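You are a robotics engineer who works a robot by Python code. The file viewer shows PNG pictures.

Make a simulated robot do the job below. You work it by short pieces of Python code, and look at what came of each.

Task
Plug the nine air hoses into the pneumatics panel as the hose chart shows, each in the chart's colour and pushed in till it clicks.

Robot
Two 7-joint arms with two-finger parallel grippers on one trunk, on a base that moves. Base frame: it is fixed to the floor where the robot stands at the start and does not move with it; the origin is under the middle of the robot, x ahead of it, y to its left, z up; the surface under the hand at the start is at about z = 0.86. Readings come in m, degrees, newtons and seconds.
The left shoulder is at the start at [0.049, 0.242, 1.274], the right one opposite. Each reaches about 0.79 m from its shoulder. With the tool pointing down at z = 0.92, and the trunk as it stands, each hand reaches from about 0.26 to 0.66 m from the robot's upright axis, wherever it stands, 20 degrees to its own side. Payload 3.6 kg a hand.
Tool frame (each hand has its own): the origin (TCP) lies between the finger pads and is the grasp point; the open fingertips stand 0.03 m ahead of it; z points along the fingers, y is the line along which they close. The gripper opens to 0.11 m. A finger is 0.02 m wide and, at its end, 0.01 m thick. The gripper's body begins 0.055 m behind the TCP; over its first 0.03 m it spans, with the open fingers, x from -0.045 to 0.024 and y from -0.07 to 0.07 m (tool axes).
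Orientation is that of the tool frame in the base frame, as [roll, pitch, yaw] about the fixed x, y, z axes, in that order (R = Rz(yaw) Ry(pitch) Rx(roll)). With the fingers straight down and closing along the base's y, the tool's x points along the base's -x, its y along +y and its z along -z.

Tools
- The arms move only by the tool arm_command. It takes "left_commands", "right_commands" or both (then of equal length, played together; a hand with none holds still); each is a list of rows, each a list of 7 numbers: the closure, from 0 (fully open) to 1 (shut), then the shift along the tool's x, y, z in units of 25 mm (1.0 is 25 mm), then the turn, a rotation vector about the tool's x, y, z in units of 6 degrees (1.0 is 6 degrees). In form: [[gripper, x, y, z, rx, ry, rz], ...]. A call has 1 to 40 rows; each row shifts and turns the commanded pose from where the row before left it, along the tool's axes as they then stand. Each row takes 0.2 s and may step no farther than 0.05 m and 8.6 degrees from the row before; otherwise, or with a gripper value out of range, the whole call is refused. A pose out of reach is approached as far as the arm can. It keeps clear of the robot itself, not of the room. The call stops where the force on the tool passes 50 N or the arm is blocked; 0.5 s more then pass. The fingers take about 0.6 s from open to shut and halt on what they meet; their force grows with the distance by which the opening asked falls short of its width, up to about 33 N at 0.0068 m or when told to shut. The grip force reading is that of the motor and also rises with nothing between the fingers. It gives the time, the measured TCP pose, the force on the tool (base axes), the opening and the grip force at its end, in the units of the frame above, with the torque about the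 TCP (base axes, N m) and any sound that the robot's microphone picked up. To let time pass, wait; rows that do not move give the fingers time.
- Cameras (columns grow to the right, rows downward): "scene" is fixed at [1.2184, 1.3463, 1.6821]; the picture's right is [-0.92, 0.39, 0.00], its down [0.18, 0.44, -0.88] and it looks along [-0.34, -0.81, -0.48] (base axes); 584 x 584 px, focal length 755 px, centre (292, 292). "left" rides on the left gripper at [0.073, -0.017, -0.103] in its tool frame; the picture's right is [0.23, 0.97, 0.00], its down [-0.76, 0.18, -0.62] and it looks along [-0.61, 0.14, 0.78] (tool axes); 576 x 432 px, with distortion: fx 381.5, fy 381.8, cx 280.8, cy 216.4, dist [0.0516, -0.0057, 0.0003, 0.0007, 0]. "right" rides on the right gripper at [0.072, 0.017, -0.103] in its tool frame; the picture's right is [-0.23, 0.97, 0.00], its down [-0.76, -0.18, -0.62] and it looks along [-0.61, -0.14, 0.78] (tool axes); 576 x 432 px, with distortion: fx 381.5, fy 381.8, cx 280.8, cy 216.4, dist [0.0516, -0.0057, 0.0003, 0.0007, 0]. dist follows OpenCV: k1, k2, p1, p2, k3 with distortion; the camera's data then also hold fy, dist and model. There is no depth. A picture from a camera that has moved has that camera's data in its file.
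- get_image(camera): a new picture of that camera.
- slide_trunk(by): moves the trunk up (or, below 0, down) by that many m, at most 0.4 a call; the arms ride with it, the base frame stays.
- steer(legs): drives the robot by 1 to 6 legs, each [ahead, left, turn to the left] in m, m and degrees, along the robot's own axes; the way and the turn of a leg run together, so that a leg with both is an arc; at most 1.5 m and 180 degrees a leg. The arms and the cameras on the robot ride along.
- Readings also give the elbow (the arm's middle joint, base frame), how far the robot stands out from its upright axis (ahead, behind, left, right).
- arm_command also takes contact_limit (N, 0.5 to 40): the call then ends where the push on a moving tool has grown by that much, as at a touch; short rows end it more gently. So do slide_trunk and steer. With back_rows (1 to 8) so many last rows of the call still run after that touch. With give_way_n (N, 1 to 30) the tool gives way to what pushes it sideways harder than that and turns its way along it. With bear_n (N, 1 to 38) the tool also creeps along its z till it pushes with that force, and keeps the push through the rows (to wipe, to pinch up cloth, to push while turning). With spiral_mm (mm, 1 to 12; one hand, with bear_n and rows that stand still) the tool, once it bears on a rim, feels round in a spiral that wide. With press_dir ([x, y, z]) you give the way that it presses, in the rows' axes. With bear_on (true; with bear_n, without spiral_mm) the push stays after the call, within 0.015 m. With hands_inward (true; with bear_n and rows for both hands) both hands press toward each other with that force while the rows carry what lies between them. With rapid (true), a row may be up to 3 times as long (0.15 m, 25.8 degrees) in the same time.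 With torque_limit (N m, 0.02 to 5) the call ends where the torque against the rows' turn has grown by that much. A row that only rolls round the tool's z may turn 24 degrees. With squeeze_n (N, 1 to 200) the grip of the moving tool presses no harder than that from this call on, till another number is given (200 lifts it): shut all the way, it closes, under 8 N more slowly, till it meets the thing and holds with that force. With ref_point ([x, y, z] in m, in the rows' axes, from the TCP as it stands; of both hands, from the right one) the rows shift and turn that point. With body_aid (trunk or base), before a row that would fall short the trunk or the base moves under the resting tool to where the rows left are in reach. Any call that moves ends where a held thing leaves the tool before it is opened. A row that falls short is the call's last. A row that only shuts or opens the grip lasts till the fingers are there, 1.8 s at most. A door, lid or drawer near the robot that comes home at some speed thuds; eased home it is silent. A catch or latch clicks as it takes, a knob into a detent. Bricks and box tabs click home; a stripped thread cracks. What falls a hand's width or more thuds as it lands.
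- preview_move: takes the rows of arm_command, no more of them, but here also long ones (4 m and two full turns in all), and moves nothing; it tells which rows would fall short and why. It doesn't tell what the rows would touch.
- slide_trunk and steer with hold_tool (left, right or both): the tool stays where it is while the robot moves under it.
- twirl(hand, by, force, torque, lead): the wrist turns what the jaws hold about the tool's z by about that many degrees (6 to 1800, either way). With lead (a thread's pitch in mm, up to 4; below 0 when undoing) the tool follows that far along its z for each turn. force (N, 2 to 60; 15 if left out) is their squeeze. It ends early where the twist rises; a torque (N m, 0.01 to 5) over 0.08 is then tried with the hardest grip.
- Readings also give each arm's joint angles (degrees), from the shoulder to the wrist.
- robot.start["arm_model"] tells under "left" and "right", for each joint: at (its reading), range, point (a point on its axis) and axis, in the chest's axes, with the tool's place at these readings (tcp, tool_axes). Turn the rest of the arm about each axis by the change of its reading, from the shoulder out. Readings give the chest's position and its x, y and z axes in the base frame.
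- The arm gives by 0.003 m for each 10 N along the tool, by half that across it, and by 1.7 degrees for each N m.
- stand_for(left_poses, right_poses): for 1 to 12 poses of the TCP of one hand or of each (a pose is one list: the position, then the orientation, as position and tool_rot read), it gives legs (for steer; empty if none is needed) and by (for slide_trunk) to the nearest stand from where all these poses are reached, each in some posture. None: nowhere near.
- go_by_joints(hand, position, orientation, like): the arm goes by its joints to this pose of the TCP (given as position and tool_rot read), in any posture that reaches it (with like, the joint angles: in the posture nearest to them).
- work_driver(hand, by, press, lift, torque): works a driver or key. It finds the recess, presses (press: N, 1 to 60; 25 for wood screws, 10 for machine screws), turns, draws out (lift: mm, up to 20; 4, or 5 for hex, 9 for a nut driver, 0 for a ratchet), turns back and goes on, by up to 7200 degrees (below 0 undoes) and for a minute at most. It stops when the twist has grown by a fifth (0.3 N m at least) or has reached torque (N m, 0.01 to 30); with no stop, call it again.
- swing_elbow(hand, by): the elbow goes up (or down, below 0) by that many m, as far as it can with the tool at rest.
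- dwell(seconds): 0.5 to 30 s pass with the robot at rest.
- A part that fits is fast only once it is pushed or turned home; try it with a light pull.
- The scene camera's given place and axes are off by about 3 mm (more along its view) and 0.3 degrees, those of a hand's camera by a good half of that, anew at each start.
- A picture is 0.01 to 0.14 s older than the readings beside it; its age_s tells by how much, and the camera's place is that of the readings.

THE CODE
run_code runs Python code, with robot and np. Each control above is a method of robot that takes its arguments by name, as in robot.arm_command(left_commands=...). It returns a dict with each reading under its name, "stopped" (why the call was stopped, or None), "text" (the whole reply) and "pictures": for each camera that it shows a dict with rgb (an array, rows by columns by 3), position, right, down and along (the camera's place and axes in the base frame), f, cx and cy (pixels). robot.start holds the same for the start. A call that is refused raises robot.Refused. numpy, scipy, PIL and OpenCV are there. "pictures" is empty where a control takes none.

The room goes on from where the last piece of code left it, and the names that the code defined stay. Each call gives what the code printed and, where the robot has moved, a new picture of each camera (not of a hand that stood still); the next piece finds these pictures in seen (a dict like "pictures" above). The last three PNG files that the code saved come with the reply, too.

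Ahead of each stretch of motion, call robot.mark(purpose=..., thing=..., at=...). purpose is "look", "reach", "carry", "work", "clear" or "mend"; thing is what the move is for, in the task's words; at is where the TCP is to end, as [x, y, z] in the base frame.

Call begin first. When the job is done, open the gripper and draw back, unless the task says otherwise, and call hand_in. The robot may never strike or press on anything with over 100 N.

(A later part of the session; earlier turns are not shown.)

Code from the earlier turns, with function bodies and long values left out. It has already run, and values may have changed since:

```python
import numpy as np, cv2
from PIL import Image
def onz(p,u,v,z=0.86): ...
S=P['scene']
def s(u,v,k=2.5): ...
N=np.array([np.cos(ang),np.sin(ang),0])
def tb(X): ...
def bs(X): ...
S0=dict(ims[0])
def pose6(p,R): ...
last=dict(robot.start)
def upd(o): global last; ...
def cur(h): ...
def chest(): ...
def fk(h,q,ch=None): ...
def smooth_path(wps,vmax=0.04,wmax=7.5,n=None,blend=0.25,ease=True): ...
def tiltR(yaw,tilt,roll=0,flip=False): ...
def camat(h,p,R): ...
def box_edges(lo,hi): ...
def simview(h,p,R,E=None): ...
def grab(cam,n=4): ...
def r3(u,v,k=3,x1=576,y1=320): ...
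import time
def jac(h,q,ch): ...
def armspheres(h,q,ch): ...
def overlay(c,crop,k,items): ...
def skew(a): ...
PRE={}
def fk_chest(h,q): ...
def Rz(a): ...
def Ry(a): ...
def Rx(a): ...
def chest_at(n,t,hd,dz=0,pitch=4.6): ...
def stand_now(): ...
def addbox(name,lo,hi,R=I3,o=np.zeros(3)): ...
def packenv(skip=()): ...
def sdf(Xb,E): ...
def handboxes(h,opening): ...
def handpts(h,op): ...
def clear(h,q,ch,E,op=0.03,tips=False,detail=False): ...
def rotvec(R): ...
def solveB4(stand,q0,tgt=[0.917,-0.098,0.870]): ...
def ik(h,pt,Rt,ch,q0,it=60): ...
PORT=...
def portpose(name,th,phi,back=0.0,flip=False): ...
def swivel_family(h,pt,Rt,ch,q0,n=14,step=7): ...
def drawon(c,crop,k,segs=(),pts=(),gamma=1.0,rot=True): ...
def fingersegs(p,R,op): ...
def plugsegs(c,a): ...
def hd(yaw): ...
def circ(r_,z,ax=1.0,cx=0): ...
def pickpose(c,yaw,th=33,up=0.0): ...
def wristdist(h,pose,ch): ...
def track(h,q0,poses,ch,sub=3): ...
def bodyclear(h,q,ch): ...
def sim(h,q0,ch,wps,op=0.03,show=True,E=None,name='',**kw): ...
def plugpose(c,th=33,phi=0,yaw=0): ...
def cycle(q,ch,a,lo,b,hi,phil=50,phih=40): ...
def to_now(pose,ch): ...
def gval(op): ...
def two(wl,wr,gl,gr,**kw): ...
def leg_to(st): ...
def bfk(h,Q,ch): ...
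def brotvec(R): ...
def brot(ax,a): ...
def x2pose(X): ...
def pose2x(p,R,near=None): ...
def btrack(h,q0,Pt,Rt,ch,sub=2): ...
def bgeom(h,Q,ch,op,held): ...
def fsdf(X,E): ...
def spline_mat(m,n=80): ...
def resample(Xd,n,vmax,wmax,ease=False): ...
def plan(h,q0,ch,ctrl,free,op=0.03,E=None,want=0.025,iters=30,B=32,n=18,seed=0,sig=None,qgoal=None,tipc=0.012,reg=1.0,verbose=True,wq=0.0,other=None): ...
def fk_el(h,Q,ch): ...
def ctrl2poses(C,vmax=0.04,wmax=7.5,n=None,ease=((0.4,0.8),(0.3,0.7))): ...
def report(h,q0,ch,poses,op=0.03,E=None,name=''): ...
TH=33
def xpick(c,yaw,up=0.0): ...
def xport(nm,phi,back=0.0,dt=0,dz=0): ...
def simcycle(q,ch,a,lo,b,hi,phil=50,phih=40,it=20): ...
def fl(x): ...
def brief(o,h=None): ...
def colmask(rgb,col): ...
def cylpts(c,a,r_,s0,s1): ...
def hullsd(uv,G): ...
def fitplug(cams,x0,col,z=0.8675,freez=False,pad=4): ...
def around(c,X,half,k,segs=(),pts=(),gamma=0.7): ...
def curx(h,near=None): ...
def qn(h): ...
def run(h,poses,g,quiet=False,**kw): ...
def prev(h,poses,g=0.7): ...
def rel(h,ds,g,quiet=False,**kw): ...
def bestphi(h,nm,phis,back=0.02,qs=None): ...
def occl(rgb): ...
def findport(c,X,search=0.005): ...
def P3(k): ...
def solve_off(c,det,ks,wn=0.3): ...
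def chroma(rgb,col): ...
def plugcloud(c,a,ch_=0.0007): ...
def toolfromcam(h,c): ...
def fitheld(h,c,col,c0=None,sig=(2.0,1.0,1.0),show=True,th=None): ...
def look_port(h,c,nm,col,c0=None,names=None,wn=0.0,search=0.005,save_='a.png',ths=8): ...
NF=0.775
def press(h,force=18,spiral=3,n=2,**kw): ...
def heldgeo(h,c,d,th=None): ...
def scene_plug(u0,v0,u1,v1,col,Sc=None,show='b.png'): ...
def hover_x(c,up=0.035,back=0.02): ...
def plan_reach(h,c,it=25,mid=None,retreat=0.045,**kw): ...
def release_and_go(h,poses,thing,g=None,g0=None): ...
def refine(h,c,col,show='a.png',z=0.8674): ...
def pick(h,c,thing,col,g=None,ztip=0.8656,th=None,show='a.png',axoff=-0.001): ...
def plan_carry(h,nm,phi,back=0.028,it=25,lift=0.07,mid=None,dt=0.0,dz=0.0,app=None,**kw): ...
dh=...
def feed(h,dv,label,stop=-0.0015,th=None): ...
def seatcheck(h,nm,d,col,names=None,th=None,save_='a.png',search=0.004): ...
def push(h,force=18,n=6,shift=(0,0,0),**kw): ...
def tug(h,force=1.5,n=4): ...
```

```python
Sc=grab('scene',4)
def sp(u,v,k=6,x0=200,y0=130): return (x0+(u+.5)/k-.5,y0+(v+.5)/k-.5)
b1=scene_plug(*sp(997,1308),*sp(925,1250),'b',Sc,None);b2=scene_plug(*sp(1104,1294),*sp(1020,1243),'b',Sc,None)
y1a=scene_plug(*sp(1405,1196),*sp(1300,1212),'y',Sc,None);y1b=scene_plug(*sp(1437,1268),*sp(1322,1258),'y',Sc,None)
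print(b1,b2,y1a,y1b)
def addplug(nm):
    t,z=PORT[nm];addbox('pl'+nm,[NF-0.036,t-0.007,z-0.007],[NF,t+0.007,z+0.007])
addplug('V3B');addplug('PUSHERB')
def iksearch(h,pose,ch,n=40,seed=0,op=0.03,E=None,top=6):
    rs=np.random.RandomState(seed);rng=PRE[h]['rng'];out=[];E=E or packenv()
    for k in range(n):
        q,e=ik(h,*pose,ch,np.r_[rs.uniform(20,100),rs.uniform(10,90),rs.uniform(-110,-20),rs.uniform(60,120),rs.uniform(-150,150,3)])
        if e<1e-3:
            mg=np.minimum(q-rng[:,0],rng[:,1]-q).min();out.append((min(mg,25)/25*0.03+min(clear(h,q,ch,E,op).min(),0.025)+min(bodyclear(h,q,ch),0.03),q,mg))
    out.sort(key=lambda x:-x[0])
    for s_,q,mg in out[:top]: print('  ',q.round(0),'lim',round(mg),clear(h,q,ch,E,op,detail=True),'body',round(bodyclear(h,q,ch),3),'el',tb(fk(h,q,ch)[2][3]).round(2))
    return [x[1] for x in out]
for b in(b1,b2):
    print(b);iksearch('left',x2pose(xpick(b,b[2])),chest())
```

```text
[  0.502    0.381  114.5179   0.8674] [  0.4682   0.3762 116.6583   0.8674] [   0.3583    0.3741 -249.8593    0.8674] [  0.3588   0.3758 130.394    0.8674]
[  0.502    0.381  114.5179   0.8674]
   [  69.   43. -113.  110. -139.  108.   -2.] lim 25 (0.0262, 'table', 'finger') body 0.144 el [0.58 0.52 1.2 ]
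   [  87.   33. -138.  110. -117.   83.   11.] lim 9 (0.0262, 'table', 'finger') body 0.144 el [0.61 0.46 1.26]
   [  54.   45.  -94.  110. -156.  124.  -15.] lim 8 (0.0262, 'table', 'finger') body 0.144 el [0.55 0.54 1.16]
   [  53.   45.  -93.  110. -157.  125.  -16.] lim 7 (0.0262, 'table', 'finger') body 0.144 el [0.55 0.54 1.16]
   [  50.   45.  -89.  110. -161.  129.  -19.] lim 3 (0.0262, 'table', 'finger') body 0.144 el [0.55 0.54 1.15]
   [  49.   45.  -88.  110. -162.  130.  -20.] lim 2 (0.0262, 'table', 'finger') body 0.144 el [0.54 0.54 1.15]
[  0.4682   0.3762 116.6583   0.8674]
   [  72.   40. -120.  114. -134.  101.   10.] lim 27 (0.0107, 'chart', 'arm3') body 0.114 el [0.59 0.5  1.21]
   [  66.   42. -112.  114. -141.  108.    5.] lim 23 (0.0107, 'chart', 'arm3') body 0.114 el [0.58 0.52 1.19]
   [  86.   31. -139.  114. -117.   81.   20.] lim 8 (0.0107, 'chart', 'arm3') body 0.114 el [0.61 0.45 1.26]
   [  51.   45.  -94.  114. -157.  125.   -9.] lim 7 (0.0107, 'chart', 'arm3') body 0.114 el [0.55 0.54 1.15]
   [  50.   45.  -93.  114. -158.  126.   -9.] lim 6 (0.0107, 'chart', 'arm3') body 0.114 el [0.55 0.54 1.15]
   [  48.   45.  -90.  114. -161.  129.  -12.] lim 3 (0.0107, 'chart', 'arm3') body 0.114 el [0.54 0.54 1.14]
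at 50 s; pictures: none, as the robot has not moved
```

```python
Sc=grab('scene',10);Image.fromarray(np.hstack([drawon(Sc,(420,480,520,560),9,rot=False),drawon(Sc,(195,470,275,550),9,rot=False)])).save('b.png')
y4a=fitplug([Sc],[0.664,0.718,-33],'y');y4b=fitplug([Sc],[0.670,0.7545,-31],'y');y3a=fitplug([Sc],[0.559,0.654,-45],'y');y3b=fitplug([Sc],[0.587,0.683,-35],'y');print(y4a,y4b,y3a,y3b)
for nm,x in(('y4a',xpick(y4a,y4a[2])),('V4B',xport('V4B',50)),('V4A',xport('V4A',50)),('GRIPPERB',xport('GRIPPERB',30))):
    print(nm);iksearch('left',x2pose(x),chest(),top=8)
```

```text
[  0.6644   0.7181 -33.1796   0.8675] [  0.6707   0.7544 -37.5932   0.8675] [  0.5603   0.6558 -53.7047   0.8675] [  0.5879   0.6827 -34.3778   0.8675]
y4a
   [ -1.  92. -67.  74.  24.  31.  44.] lim 55 (0.0262, 'table', 'finger') body 0.326 el [0.44 0.71 1.3 ]
   [  11.   22.   78.   74.   70. -119.  -45.] lim 45 (0.0262, 'table', 'finger') body 0.165 el [0.4  0.54 1.04]
   [ -17.   93.  -52.   74. -137.  -32. -121.] lim 27 (0.0262, 'table', 'finger') body 0.326 el [0.44 0.71 1.3 ]
   [  15.   22.   82.   74.   66. -121.  -47.] lim 43 (0.0262, 'table', 'finger') body 0.166 el [0.42 0.53 1.04]
   [  9.  92. -76.  74.  23.  31.  45.] lim 55 (0.0262, 'table', 'finger') body 0.325 el [0.44 0.71 1.3 ]
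   [ 12.  92. -80.  74.  22.  31.  45.] lim 55 (0.0262, 'table', 'finger') body 0.325 el [0.44 0.71 1.3 ]
   [-39.  52.  33.  74. 113. -57. -47.] lim 27 (0.0262, 'table', 'finger') body 0.273 el [0.31 0.7  1.17]
   [  53.   93. -118.   74.   17.   30.   49.] lim 29 (0.0262, 'table', 'finger') body 0.325 el [0.43 0.71 1.3 ]
V4B
   [ 52.  23. -74.  78.  21. -39. 128.] lim 44 (0.0041, 'plV3B', 'finger') body 0.194 el [0.55 0.42 1.13]
   [ 57.  24. -82.  78.  19. -38. 137.] lim 35 (0.0041, 'plV3B', 'finger') body 0.203 el [0.57 0.42 1.14]
   [ 30.   7. -32.  78.  27. -47.  83.] lim 30 (0.0041, 'plV3B', 'finger') body 0.099 el [0.46 0.38 1.05]
   [ 39.  17. -51.  78.  25. -43. 104.] lim 40 (0.0041, 'plV3B', 'finger') body 0.152 el [0.51 0.41 1.08]
   [ 28.   3. -26.  78.  27. -49.  76.] lim 26 (0.0041, 'plV3B', 'finger') body 0.077 el [0.45 0.37 1.04]
   [ 48.  22. -68.  78.  22. -40. 121.] lim 45 (0.0041, 'plV3B', 'finger') body 0.185 el [0.54 0.42 1.11]
   [ 37.  15. -48.  78.  26. -44. 100.] lim 38 (0.0041, 'plV3B', 'finger') body 0.143 el [0.5  0.41 1.07]
   [ 30.   8. -34.  78.  27. -47.  85.] lim 31 (0.0041, 'plV3B', 'finger') body 0.103 el [0.47 0.39 1.05]
V4A
   [ 61.  27. -82.  85.  26. -44. 136.] lim 36 (0.0171, 'valves', 'finger') body 0.2 el [0.58 0.43 1.16]
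   [ 57.  26. -76.  85.  27. -45. 130.] lim 42 (0.0171, 'valves', 'finger') body 0.197 el [0.57 0.43 1.15]
   [ 64.  27. -87.  85.  25. -43. 141.] lim 31 (0.0171, 'valves', 'finger') body 0.203 el [0.59 0.43 1.18]
   [ 56.  26. -74.  85.  28. -46. 129.] lim 43 (0.0171, 'valves', 'finger') body 0.197 el [0.57 0.43 1.14]
   [ 47.  22. -61.  85.  29. -49. 116.] lim 45 (0.0137, 'chart', 'arm5') body 0.187 el [0.54 0.43 1.11]
   [ 43.  19. -53.  85.  30. -51. 109.] lim 42 (0.0082, 'chart', 'arm5') body 0.171 el [0.53 0.42 1.09]
   [ 41.  18. -51.  85.  30. -51. 106.] lim 41 (0.0066, 'chart', 'arm5') body 0.165 el [0.52 0.42 1.09]
   [ 40.  18. -49.  85.  30. -52. 105.] lim 41 (0.0053, 'chart', 'arm5') body 0.16 el [0.52 0.42 1.08]
GRIPPERB
   [ 82.  23. -79.  90.  69. -83. 127.] lim 45 (0.0171, 'cyls', 'finger') body 0.191 el [0.61 0.4  1.26]
   [  62.   13.  -50.   90.   59. -101.  115.] lim 36 (0.0171, 'cyls', 'finger') body 0.188 el [0.58 0.37 1.17]
   [ 72.  20. -65.  90.  65. -92. 122.] lim 43 (0.0171, 'cyls', 'finger') body 0.19 el [0.6  0.39 1.22]
   [ 68.  18. -59.  90.  63. -95. 120.] lim 41 (0.0171, 'cyls', 'finger') body 0.189 el [0.59 0.38 1.2 ]
   [  58.   10.  -44.   90.   56. -104.  112.] lim 33 (0.0171, 'cyls', 'finger') body 0.175 el [0.56 0.35 1.16]
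   [  63.   14.  -52.   90.   59. -100.  116.] lim 37 (0.0171, 'cyls', 'finger') body 0.189 el [0.58 0.37 1.18]
   [ 69.  18. -61.  90.  63. -95. 121.] lim 41 (0.0171, 'cyls', 'finger') body 0.189 el [0.59 0.38 1.21]
   [ 106.   20. -112.   90.   75.  -60.  136.] lim 35 (0.0171, 'cyls', 'finger') body 0.195 el [0.61 0.39 1.37]
at 50 s; pictures: b.png
```

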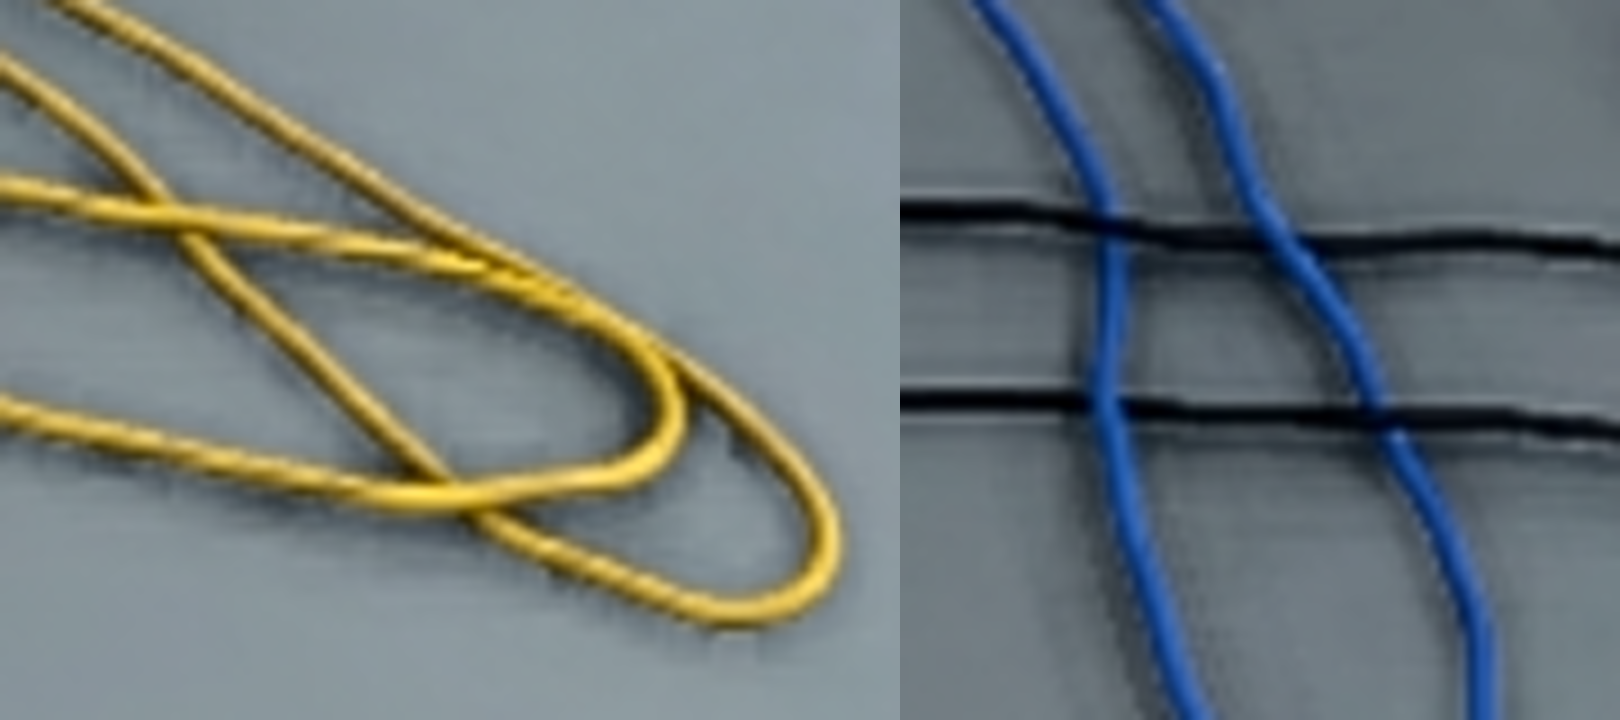

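```python
def plan_reach(h,c,it=30,mid=None,retreat=0.045,**kw):
    x=curx(h,near=kw.pop('near',0));e=hover_x(c);R=cur(h)[1];r1=x.copy();r1[:3]+=-tb(R[:,2])*retreat
    m=mid if mid is not None else [(2*r1+e)/3+[-0.02,0,0.02,0,0,0],(r1+2*e)/3+[0,0,0.04,0,0,0]]
    C=plan(h,qn(h),chest(),[r1,*m,e+[0,0,0.04,0,0,0],e],list(range(1,1+len(m))),iters=it,**kw)
    poses=ctrl2poses(C);q=report(h,qn(h),chest(),poses,name='reach');print(C.round(3));return poses,q
def sim_carry(h,q,c,nm,phi,it=20,mid=None,lift=0.08,dt=0,ch=None,**kw):
    ch=ch or chest();x=xpick(c,c[2]);q=track(h,q,[x2pose(x)],ch)[0][-1];e=xport(nm,phi,0.028,dt);s0=x+[0,0,lift,0,0,0];sg=np.sign(phi) if abs(phi)>15 else 0
    m=mid if mid is not None else [(2*s0+e)/3+[0,0,0.02,0,0,0],(s0+2*e)/3+[-0.02,0,0.02,0,0,0]]
    C=plan(h,q,ch,[s0,*m,e+[-0.012,0.035*sg,0.015,0,0,0],e],list(range(1,1+len(m))),iters=it,op=0.013,**kw)
    return report(h,q,ch,ctrl2poses(C)+[x2pose(xport(nm,phi))],op=0.013,name='then '+nm)
poses,q=plan_reach('left',y4a,mid=[[0.69,0.15,1.17,0,TH,20],[0.67,0.5,1.05,-15,TH,5]]);print(prev('left',poses))
sim_carry('left',q,y4a,'V4B',48,mid=[[0.68,0.5,0.99,-15,TH,15],[0.71,0.25,0.99,0,TH,40]])
```

```text
reach: n=26 err=0.0000 clear=(0.0276, 'cyls', 'finger')@0 body=0.121 lim=10(j4) step=14 q6min=6 q=[  5. 100. -77.  80.  30.  34.  39.] el=[0.43 0.71 1.34]
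[[  0.758  -0.159   1.132  -0.141  33.184  34.636]
 [  0.734  -0.137   1.163   0.076  33.096  34.629]
 [  0.724   0.146   1.159 -12.352  30.814  18.712]
 [  0.678   0.498   1.027 -11.572  30.332  -2.586]
 [  0.648   0.729   0.942 -33.18   33.      0.   ]
 [  0.648   0.729   0.902 -33.18   33.      0.   ]]
True
then V4B: n=22 err=0.0000 clear=(0.0128, 'plV3B', 'finger')@21 body=0.165 lim=16(j4) step=12 q6min=5 q=[ 58.  23. -83.  78.  22. -40. 135.] el=[0.57 0.42 1.15]
at 50 s; pictures: scene
```

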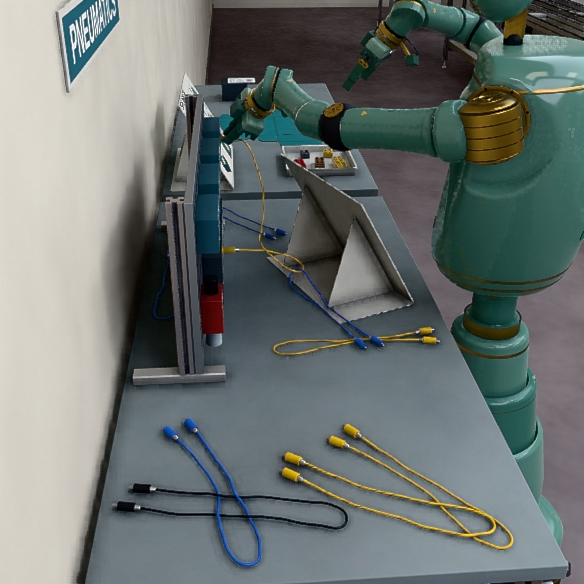

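```python
o=release_and_go('left',poses,'second yellow air hose')
c=refine('left',y4a,'y')
```

```text
left x [  0.6473   0.7279   0.9017 -33.225   32.8014   0.5043] F [-0.8 -0.1  0.2] op 0.0296 grip 0.0 q [2.1, 99.6, -74.5, 80.4, 30.2, 34.6, 38.8]
t 56.8 stopped: None stand [  0.168   0.223 -23.7  ] chest z 1.3181
plug [  0.6639   0.716  -34.4169   0.8674] was [  0.6644   0.7181 -33.1796   0.8675]
at 57 s; pictures: scene, left, a.png
```

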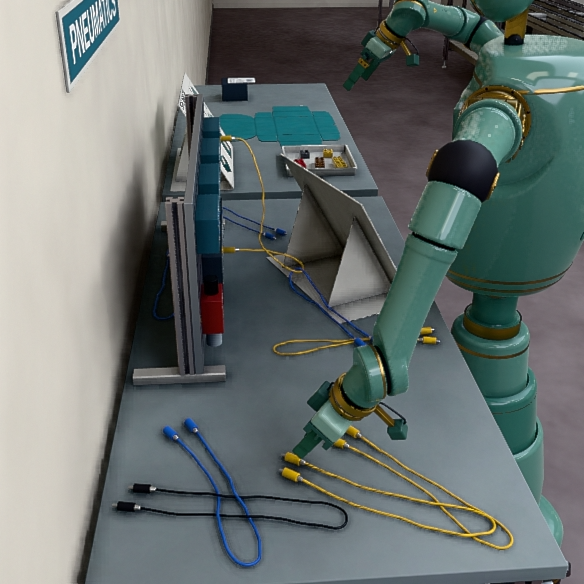

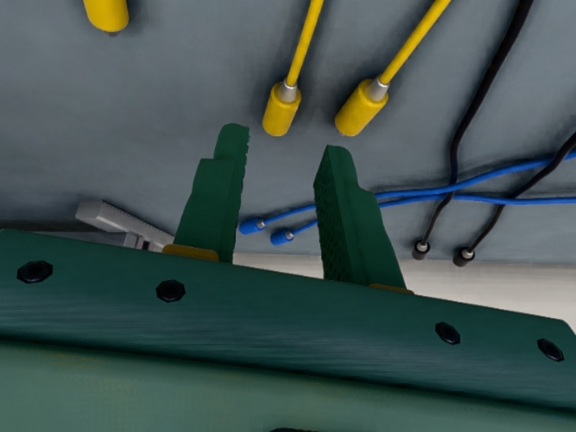

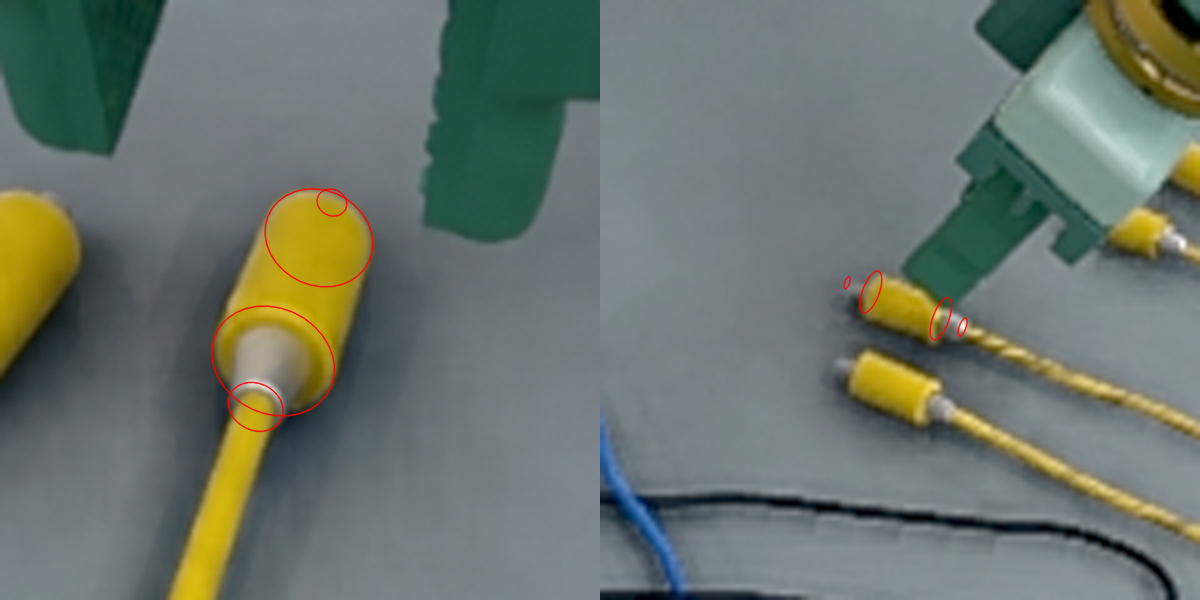

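```python
d=pick('left',c,'second yellow air hose','y')
poses=plan_carry('left','V4B',48,lift=0.10,dt=0.012,dz=0.012,app=[-0.005,0.04,0.035],mid=[[0.68,0.5,1.0,-15,TH,15],[0.71,0.25,1.0,0,TH,40]])
ok=prev('left',poses,1)
```

```text
left x [  0.6628   0.7165   0.866  -34.5452  33.2     -0.0837] F [-0.1  0.2  0.4] op 0.0122 grip 32.9 q [2.0, 92.0, -69.8, 73.8, 22.7, 31.9, 43.8]
t 58.6 stopped: None stand [  0.168   0.223 -23.7  ] chest z 1.3181
held [ 0.61  0.71 -0.26 -2.57] 0.443547287837367
V4B: n=24 err=0.0000 clear=(0.017, 'plV3B', 'finger')@23 body=0.167 lim=16(j4) step=10 q6min=3 q=[ 53.  26. -77.  88.  22. -48. 134.] el=[0.56 0.44 1.13]
[[  0.662   0.717   0.867 -34.542  33.213  -0.061]
 [  0.663   0.717   0.966 -34.545  33.2    -0.084]
 [  0.651   0.5     1.01  -12.318  32.419   4.069]
 [  0.71    0.257   0.971  -5.185  37.303  50.992]
 [  0.729   0.068   0.988   0.     33.     48.   ]
 [  0.734   0.028   0.953   0.     33.     48.   ]]
at 59 s; pictures: scene, left, a.png
```

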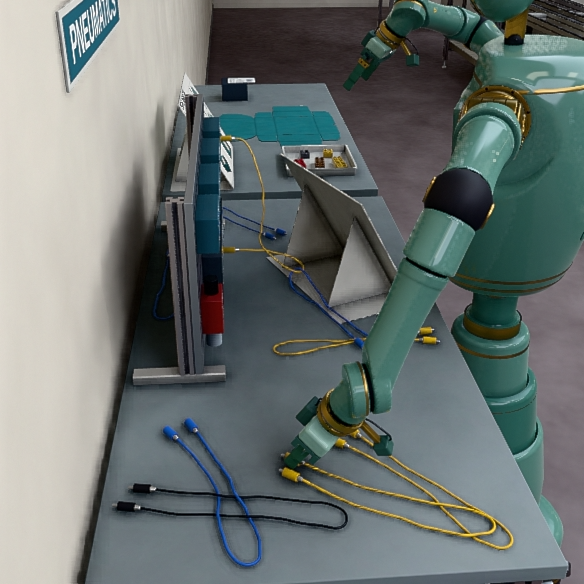

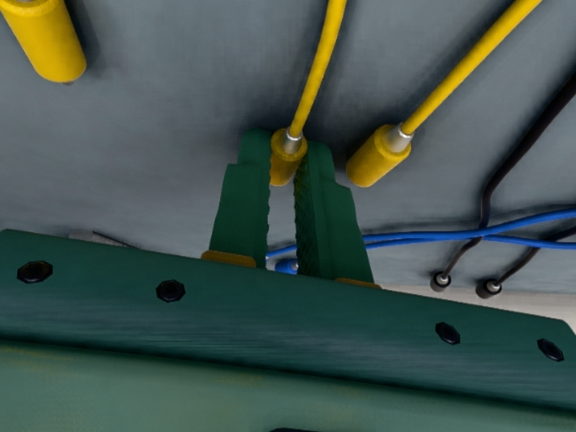

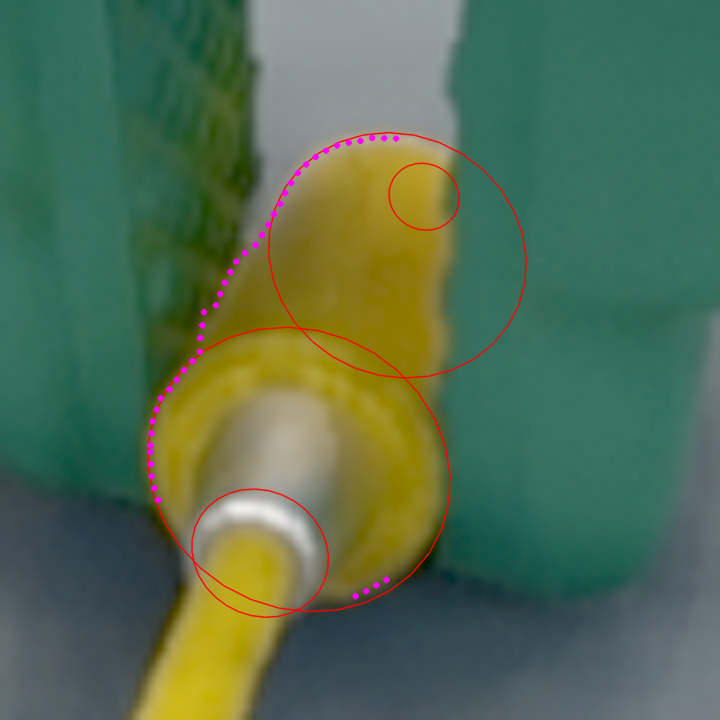

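```python
robot.mark(purpose='carry',thing='yellow air hose to VALVE 4B',at=fl(poses[-1][0]))
o=run('left',poses,1)
Lc=grab('left',3);dv,dh,off=look_port('left',Lc,'V4B','y',d)
Sc=grab('scene',3);Image.fromarray(drawon(Sc,(200,130,540,560),3.5,gamma=0.75,rot=False)).save('b.png')
```

```text
left x [ 0.7352  0.0262  0.9501  0.207  32.8909 47.7851] F [-1.1  0.5  0.2] op 0.0122 grip 32.3 q [52.5, 26.2, -76.8, 87.3, 22.1, -47.9, 133.8]
t 64.0 stopped: None stand [  0.168   0.223 -23.7  ] chest z 1.3164
{'V4A': (22.9, 1.0, [-2.2, 0.6])}
off [-0.     -2.2003  0.5684] res 0.0 held [ 0.38  0.68 -0.42 -1.35] 0.9 axis [ 0.9998 -0.0134 -0.0165] nose->port mm [ 17.55 -13.57  -9.13]
at 64 s; pictures: scene, left, a.png, b.png
```

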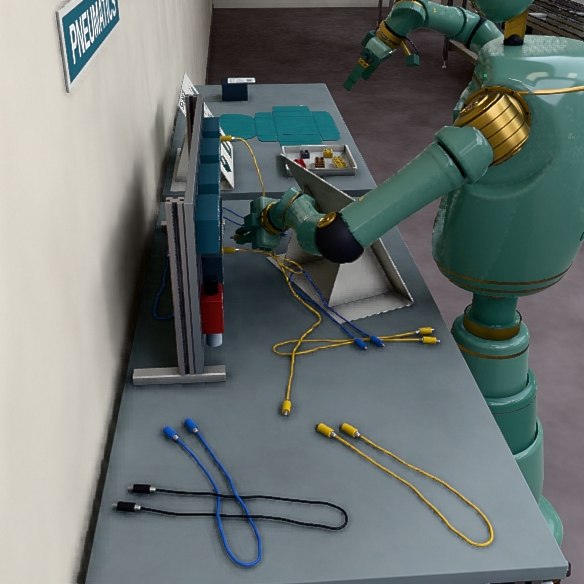

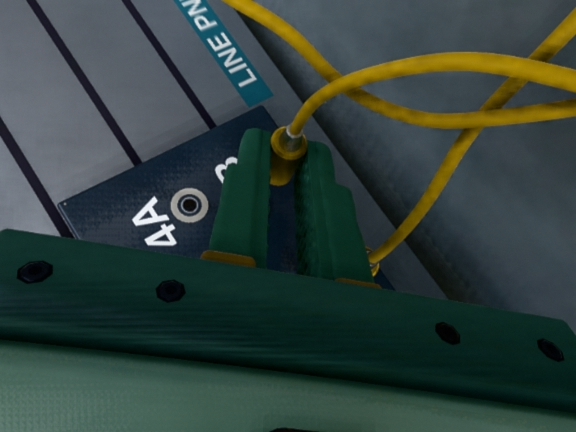

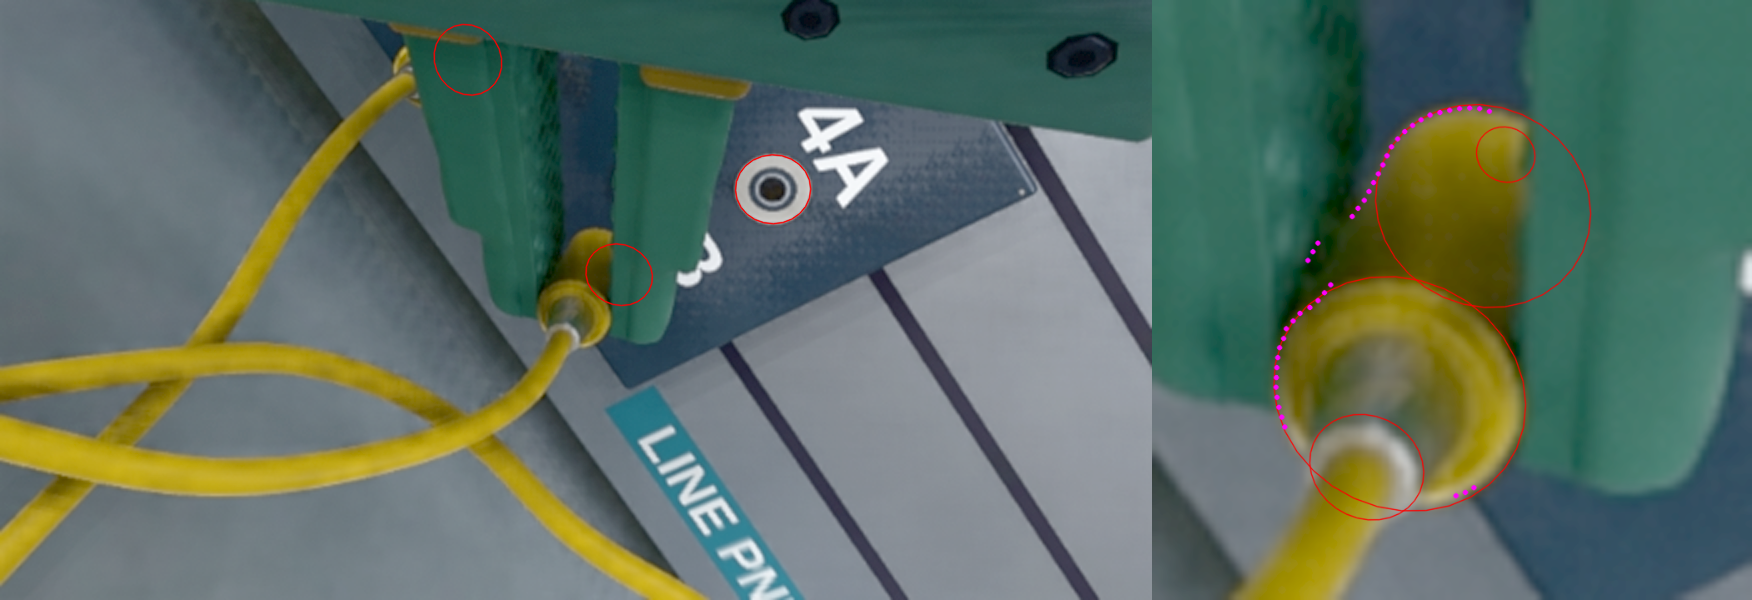

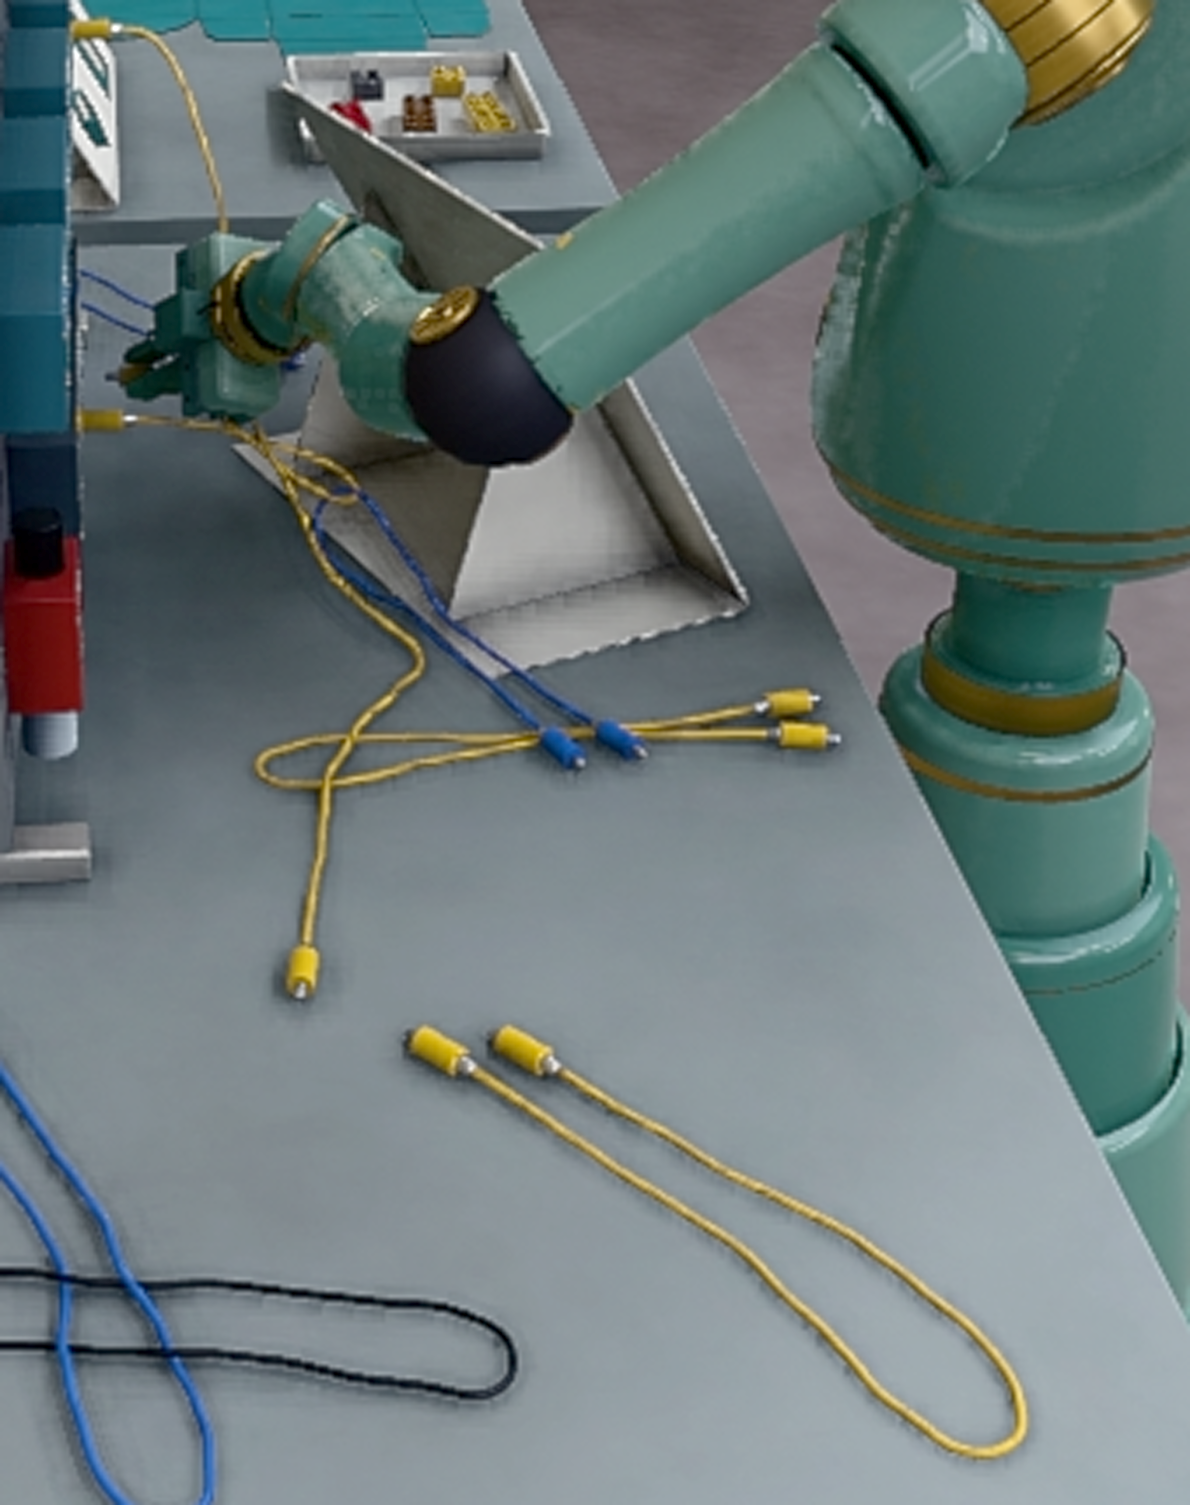

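```python
def insert(h,nm,dv,dh,col,label,th=None,names=None):
    o=feed(h,dv,label,th=th,stop=-0.001)
    if o['stopped']: return False
    F=tb(o[h+'_contact_force'])
    o=push(h,15,6,(0,np.clip(F[1],-3,3)*0.0002,np.clip(F[2],-3,3)*0.0002))
    ok='snap' in o['text'] and 'pop' not in o['text']
    seatcheck(h,nm,dh,col,th=th,names=names)
    return ok
ok=insert('left','V4B',dv,dh,'y','yellow air hose into VALVE 4B');print(ok)
```

```text
left x [ 0.7531  0.0143  0.9426  0.2665 32.5034 47.7026] F [-3.8  0.3 -1.8] op 0.0122 grip 32.8 q [54.1, 23.1, -77.3, 80.1, 23.1, -43.4, 130.7]
t 65.4 stopped: None stand [  0.168   0.223 -23.7  ] chest z 1.3164
left x [ 0.7596  0.0142  0.9414  0.1661 32.3689 47.7452] F [-9.2  3.1  0. ] op 0.0123 grip 33.2 q [54.9, 22.8, -77.7, 78.2, 24.1, -41.4, 129.3]
t 66.9 stopped: None stand [  0.168   0.223 -23.7  ] chest z 1.3169
  >> heard: snap
{'V4A': (28.3, 1.0)} off [-0.  -0.7  1. ] nose->port mm [-7.72 -0.04 -1.09] axis [ 1.    -0.02  -0.021]
True
at 67 s; pictures: scene, left, a.png
```

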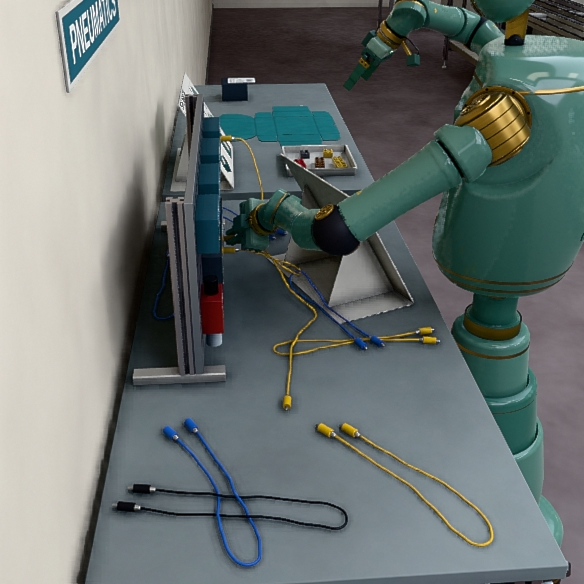

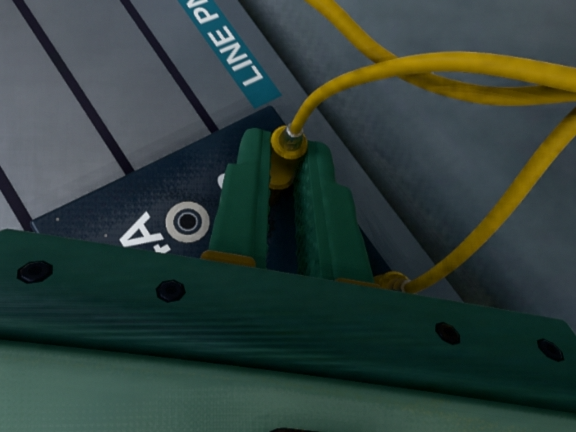

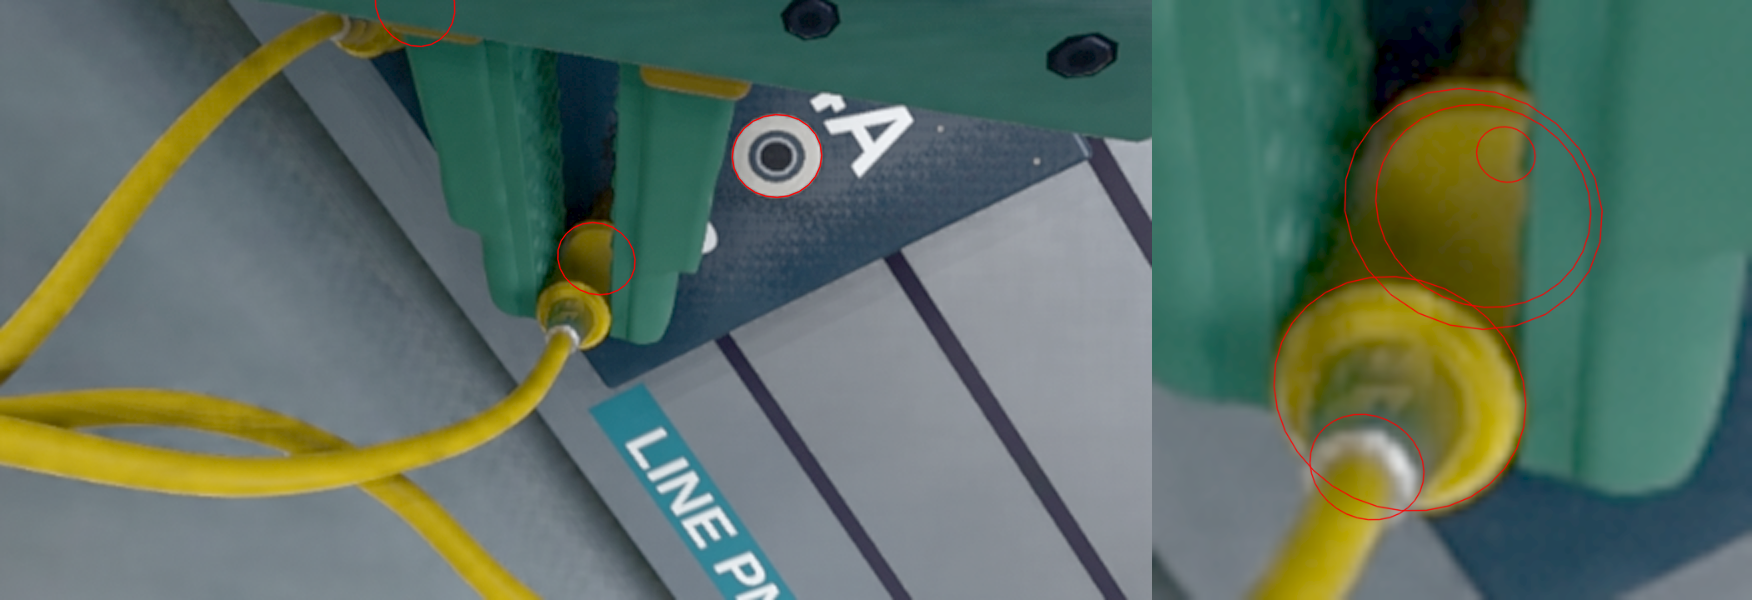

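```python
def tug(h):
    f0=-tb(last[h+'_contact_force'])[0];n=int(np.clip(np.ceil((f0+2.5)/1.3),3,12))
    return rel(h,[[-0.001,0,0]]*n,1,contact_limit=float(max(1.5,f0+0.3)))
o=tug('left')
seatcheck('left','V4B',dh,'y',save_=None)
addplug('V4B')
for nm,x in(('V4A',xport('V4A',48)),('GRIPPERB',xport('GRIPPERB',30))):
    ch=chest();print(nm)
    for q0 in([60,25,-80,85,-130,45,-20],[75,20,-70,90,-60,90,20]):
        q,e=ik('left',*x2pose(x),ch,q0);print(q.round(0),e,clear('left',q,ch,packenv(),0.013,detail=True),tb(fk('left',q,ch)[2][3]).round(2))
```

```text
left x [ 0.7599  0.0141  0.9412 -0.2314 34.0084 47.7279] F [ 7.4 -1.5 -0.1] op 0.0122 grip 33.2 q [53.5, 22.6, -76.3, 79.2, 21.6, -43.2, 130.5]
t 69.2 stopped: None stand [  0.168   0.223 -23.7  ] chest z 1.316
{'V4A': (27.4, 1.0)} off [-0.  -1.2  0.2] nose->port mm [-7.23 -0.47 -1.33] axis [ 1.    -0.005 -0.006]
V4A
[  77.   25. -104.   86. -162.   43.  -47.] 0.23400440458556063 (0.0248, 'plV3B', 'finger') [0.6  0.42 1.22]
[  77.   25. -104.   86. -162.   43.  -47.] 0.2339899548490457 (0.0248, 'plV3B', 'finger') [0.6  0.42 1.22]
GRIPPERB
[ 103.   21. -108.   90. -140.   63.  -80.] 7.801586471567479e-07 (0.0171, 'cyls', 'finger') [0.61 0.39 1.36]
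[ 100.   22. -103.   90. -143.   67.  -83.] 1.319161892582299e-06 (0.0171, 'cyls', 'finger') [0.61 0.39 1.34]
at 69 s; pictures: scene
```

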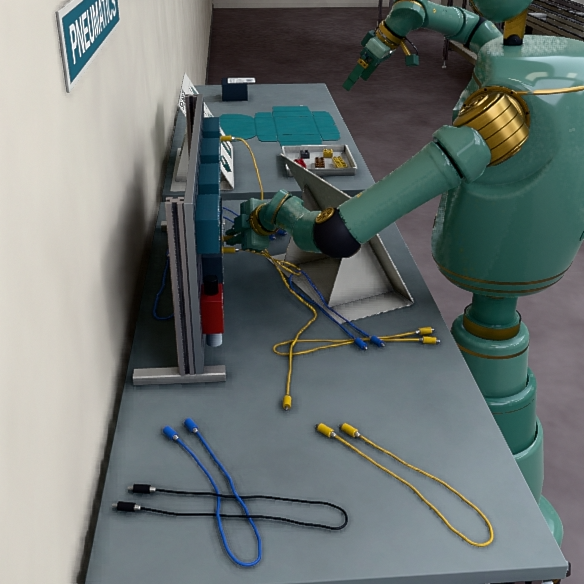

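```python
def tug(h):
    f0=-tb(last[h+'_contact_force'])[0];dn=np.clip((f0+2.5)/1850,0.002,0.008)
    return rel(h,[[-dn/3,0,0]]*3,1)
def scan(h,x,ch,q0,E=None,op=0.013,want=0.03):
    rng=PRE[h]['rng'];best=None;E=E or packenv(skip=('valves','cyls','air','table'));rs=np.random.RandomState(0)
    for k in range(6):
        fam=swivel_family(h,*x2pose(x),ch,np.array(q0)+(rs.randn(7)*20 if k else 0),n=10,step=7)
        fam=[q for q in fam if q[5]*q0[5]>0]
        if fam: break
    for q in fam:
        mg=np.minimum(q-rng[:,0],rng[:,1]-q).min();c=clear(h,q,ch,E,op).min();s_=min(mg,25)/25*want+min(c,want)
        if best is None or s_>best[0]: best=(s_,q.round(0),round(mg),round(c,3),tb(fk(h,q,ch)[2][3]).round(2))
    return best[1:] if best else None
for nm in('V4A','V3A','V2A'):
    for phi in(0,15,30,40):
        print(nm,phi,scan('left',xport(nm,phi,0.015),chest(),[85,22,-105,88,-140,50,-50]))
for st in[(0.17,0.1,0),(0.17,0.15,10),(0.15,0.05,-10)]:
    ch=chest_at(*st,dz=0.04,pitch=3.2)
    print(st,scan('left',xpick(b1,b1[2]),ch,[40,60,-60,110,80,-100,150]),scan('left',xport('V4A',48,0.015),ch,[50,25,-70,85,25,-45,120]))
```

```text
V4A 0 (array([  89.,   -0., -114.,   62., -142.,   81., -104.]), 22, np.float64(0.001), array([0.58, 0.28, 1.28]))
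V4A 15 (array([  95.,    6., -124.,   75., -138.,   61.,  -77.]), 23, np.float64(0.008), array([0.59, 0.31, 1.31]))
V4A 30 (array([  99.,    9., -133.,   84., -151.,   44.,  -43.]), 13, np.float64(0.015), array([0.6 , 0.33, 1.33]))
V4A 40 None
V3A 0 (array([  96.,   10., -123.,   80., -139.,   76.,  -92.]), 24, np.float64(0.021), array([0.6 , 0.33, 1.32]))
V3A 15 (array([  98.,   17., -125.,   90., -146.,   62.,  -72.]), 18, np.float64(0.029), array([0.61, 0.37, 1.32]))
V3A 30 (array([ 100.,   21., -132.,   96., -161.,   48.,  -44.]), 3, np.float64(0.037), array([0.62, 0.4 , 1.33]))
V3A 40 None
V2A 0 (array([  99.,   21., -125.,   94., -145.,   76.,  -89.]), 19, np.float64(0.041), array([0.61, 0.39, 1.33]))
V2A 15 (array([ 102.,   26., -131.,  101., -151.,   59.,  -67.]), 13, np.float64(0.051), array([0.62, 0.42, 1.34]))
V2A 30 None
V2A 40 None
(0.17, 0.1, 0) None (array([  82.,   13., -114.,   81.,   24.,  -24.,  147.]), 25, np.float64(0.019), array([0.52, 0.39, 1.24]))
(0.17, 0.15, 10) None (array([  84.,  -13., -123.,   58.,   34.,  -12.,  142.]), 10, np.float64(0.007), array([0.48, 0.36, 1.25]))
(0.15, 0.05, -10) None (array([  80.,   35., -110.,   92.,   19.,  -25.,  147.]), 25, np.float64(0.02), array([0.52, 0.39, 1.24]))
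at 69 s; pictures: none, as the robot has not moved
```

```python
for zz in(0.05,0.15):
    print(zz,[onz(S,*s(*uv),zz)[:2].round(3) for uv in[(1452,1130),(1445,1190),(1410,1250),(1370,1295),(1432,1065),(1157,885),(1170,865)]])
Sc=grab('scene',4)
b3a=fitplug([S0],[0.625,-0.186,138],'b');b3b=fitplug([S0],[0.655,-0.160,130],'b');print(b3a,b3b)
def fams(h,x,ch,E=None,op=0.013,n=24,seed=0,want=0.03):
    """best posture of each wrist branch"""
    rs=np.random.RandomState(seed);rng=PRE[h]['rng'];E=E or packenv(skip=('valves','cyls','air','table'));best={}
    pose=x2pose(x) if len(x)==6 else x
    for k in range(n):
        q,e=ik(h,*pose,ch,np.r_[rs.uniform(20,100),rs.uniform(0,80),rs.uniform(-120,-20),rs.uniform(50,110),rs.uniform(-150,150,3)],it=30)
        if e<1e-3:
            mg=np.minimum(q-rng[:,0],rng[:,1]-q).min();c=clear(h,q,ch,E,op).min();s_=min(mg,25)/25*want+min(c,want)+min(bodyclear(h,q,ch),0.04);key=q[5]>0
            if key not in best or s_>best[key][0]: best[key]=(s_,q,mg,c)
    return best
def showf(nm,b): print('  ',nm,' | '.join(f"{v[1].round(0).astype(int).tolist()} lim{v[2]:.0f} c{v[3]:.3f}" for k,v in sorted(b.items())))
t0=time.time()
for st in[(0.19,-0.10,15),(0.20,-0.13,40),(0.21,-0.15,60)]:
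    ch=chest_at(*st,dz=0.04,pitch=3.2);print(st)
    for nm,x in(('b3a',xpick(b3a,b3a[2])),('V4A-35',xport('V4A',-35,0.015)),('V4A-55',xport('V4A',-55,0.015)),('V3A0',xport('V3A',0,0.015)),('GB',xport('GRIPPERB',-10,0.015)),('PA',xport('PUSHERA',0,0.015))):
        showf(nm,fams('right',x,ch))
print(time.time()-t0)
```

```text
0.05 [array([-0.391, -0.065]), array([-0.304,  0.022]), array([-0.193,  0.089]), array([-0.1 ,  0.13]), array([-0.459, -0.182]), array([-0.368, -0.708]), array([-0.42, -0.75])]
0.15 [array([-0.293,  0.021]), array([-0.211,  0.103]), array([-0.106,  0.166]), array([-0.019,  0.204]), array([-0.357, -0.089]), array([-0.271, -0.582]), array([-0.32 , -0.621])]
[  0.6288  -0.1816 177.1254   0.8675] [  0.6301  -0.1798 200.3583   0.8675]
(0.19, -0.1, 15)
   b3a [41, 20, -40, 65, 117, -145, -77] lim19 c0.001 | [68, 29, -98, 65, -105, 99, 19] lim49 c-0.007
   V4A-35 [29, 7, -34, 98, 35, -81, 87] lim30 c-0.024
   V4A-55 [23, 13, -32, 98, 39, -53, 80] lim36 c0.002 | [97, 18, -142, 98, 147, 45, 14] lim5 c0.002
   V3A0 [64, -5, -74, 64, 56, -105, 112] lim18 c-0.001 | [81, -4, -102, 64, -157, 90, -112] lim7 c0.021
   GB [62, 6, -50, 95, 73, -134, 121] lim29 c0.060 | [97, 17, -95, 95, -149, 95, -109] lim15 c0.060
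   PA [116, 26, -117, 108, 95, -85, 126] lim30 c0.041 | [102, 30, -100, 108, -149, 101, -116] lim15 c0.041
(0.2, -0.13, 40)
   b3a [8, 40, -13, 94, 121, -138, -68] lim26 c0.007 | [33, 62, -60, 94, -115, 96, 35] lim49 c-0.018
   V4A-35 [8, 17, -11, 119, 32, -89, 96] lim25 c-0.024
   V4A-55 [19, 54, -47, 119, 10, -51, 145] lim25 c0.002 | [89, 55, -133, 119, 144, 62, -10] lim14 c0.002
   V3A0 [104, 16, -134, 92, 89, -76, 149] lim13 c0.009 | [84, 26, -104, 92, -162, 102, -97] lim2 c0.021
   GB [72, 44, -65, 118, 95, -134, 153] lim19 c0.060 | [94, 47, -91, 118, -162, 114, -104] lim2 c0.060
   PA [66, 58, -58, 131, 111, -149, 157] lim13 c0.041 | [61, 56, -52, 131, 162, 155, -152] lim2 c0.041
(0.21, -0.15, 60)
   b3a [-19, 25, 29, 107, 130, -162, -54] lim2 c0.017 | [55, 88, -106, 107, -82, 56, 44] lim37 c-0.024
   V4A-35 [-9, 5, 18, 133, 31, -91, 86] lim11 c-0.024
   V4A-55 [-23, 13, 18, 131, 30, -54, 88] lim13 c0.002 | [-14, 77, -30, 131, 138, 63, -28] lim13 c0.002
   V3A0 [108, 42, -139, 111, 85, -87, 165] lim7 c0.015 | [41, 46, -50, 111, 152, 139, -131] lim12 c-0.010
   GB [136, 67, -139, 135, 94, -102, 162] lim8 c0.060 | [46, 64, -36, 135, 162, 153, -135] lim2 c0.018
   PA 
5.670347213745117
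at 69 s; pictures: none, as the robot has not moved
```

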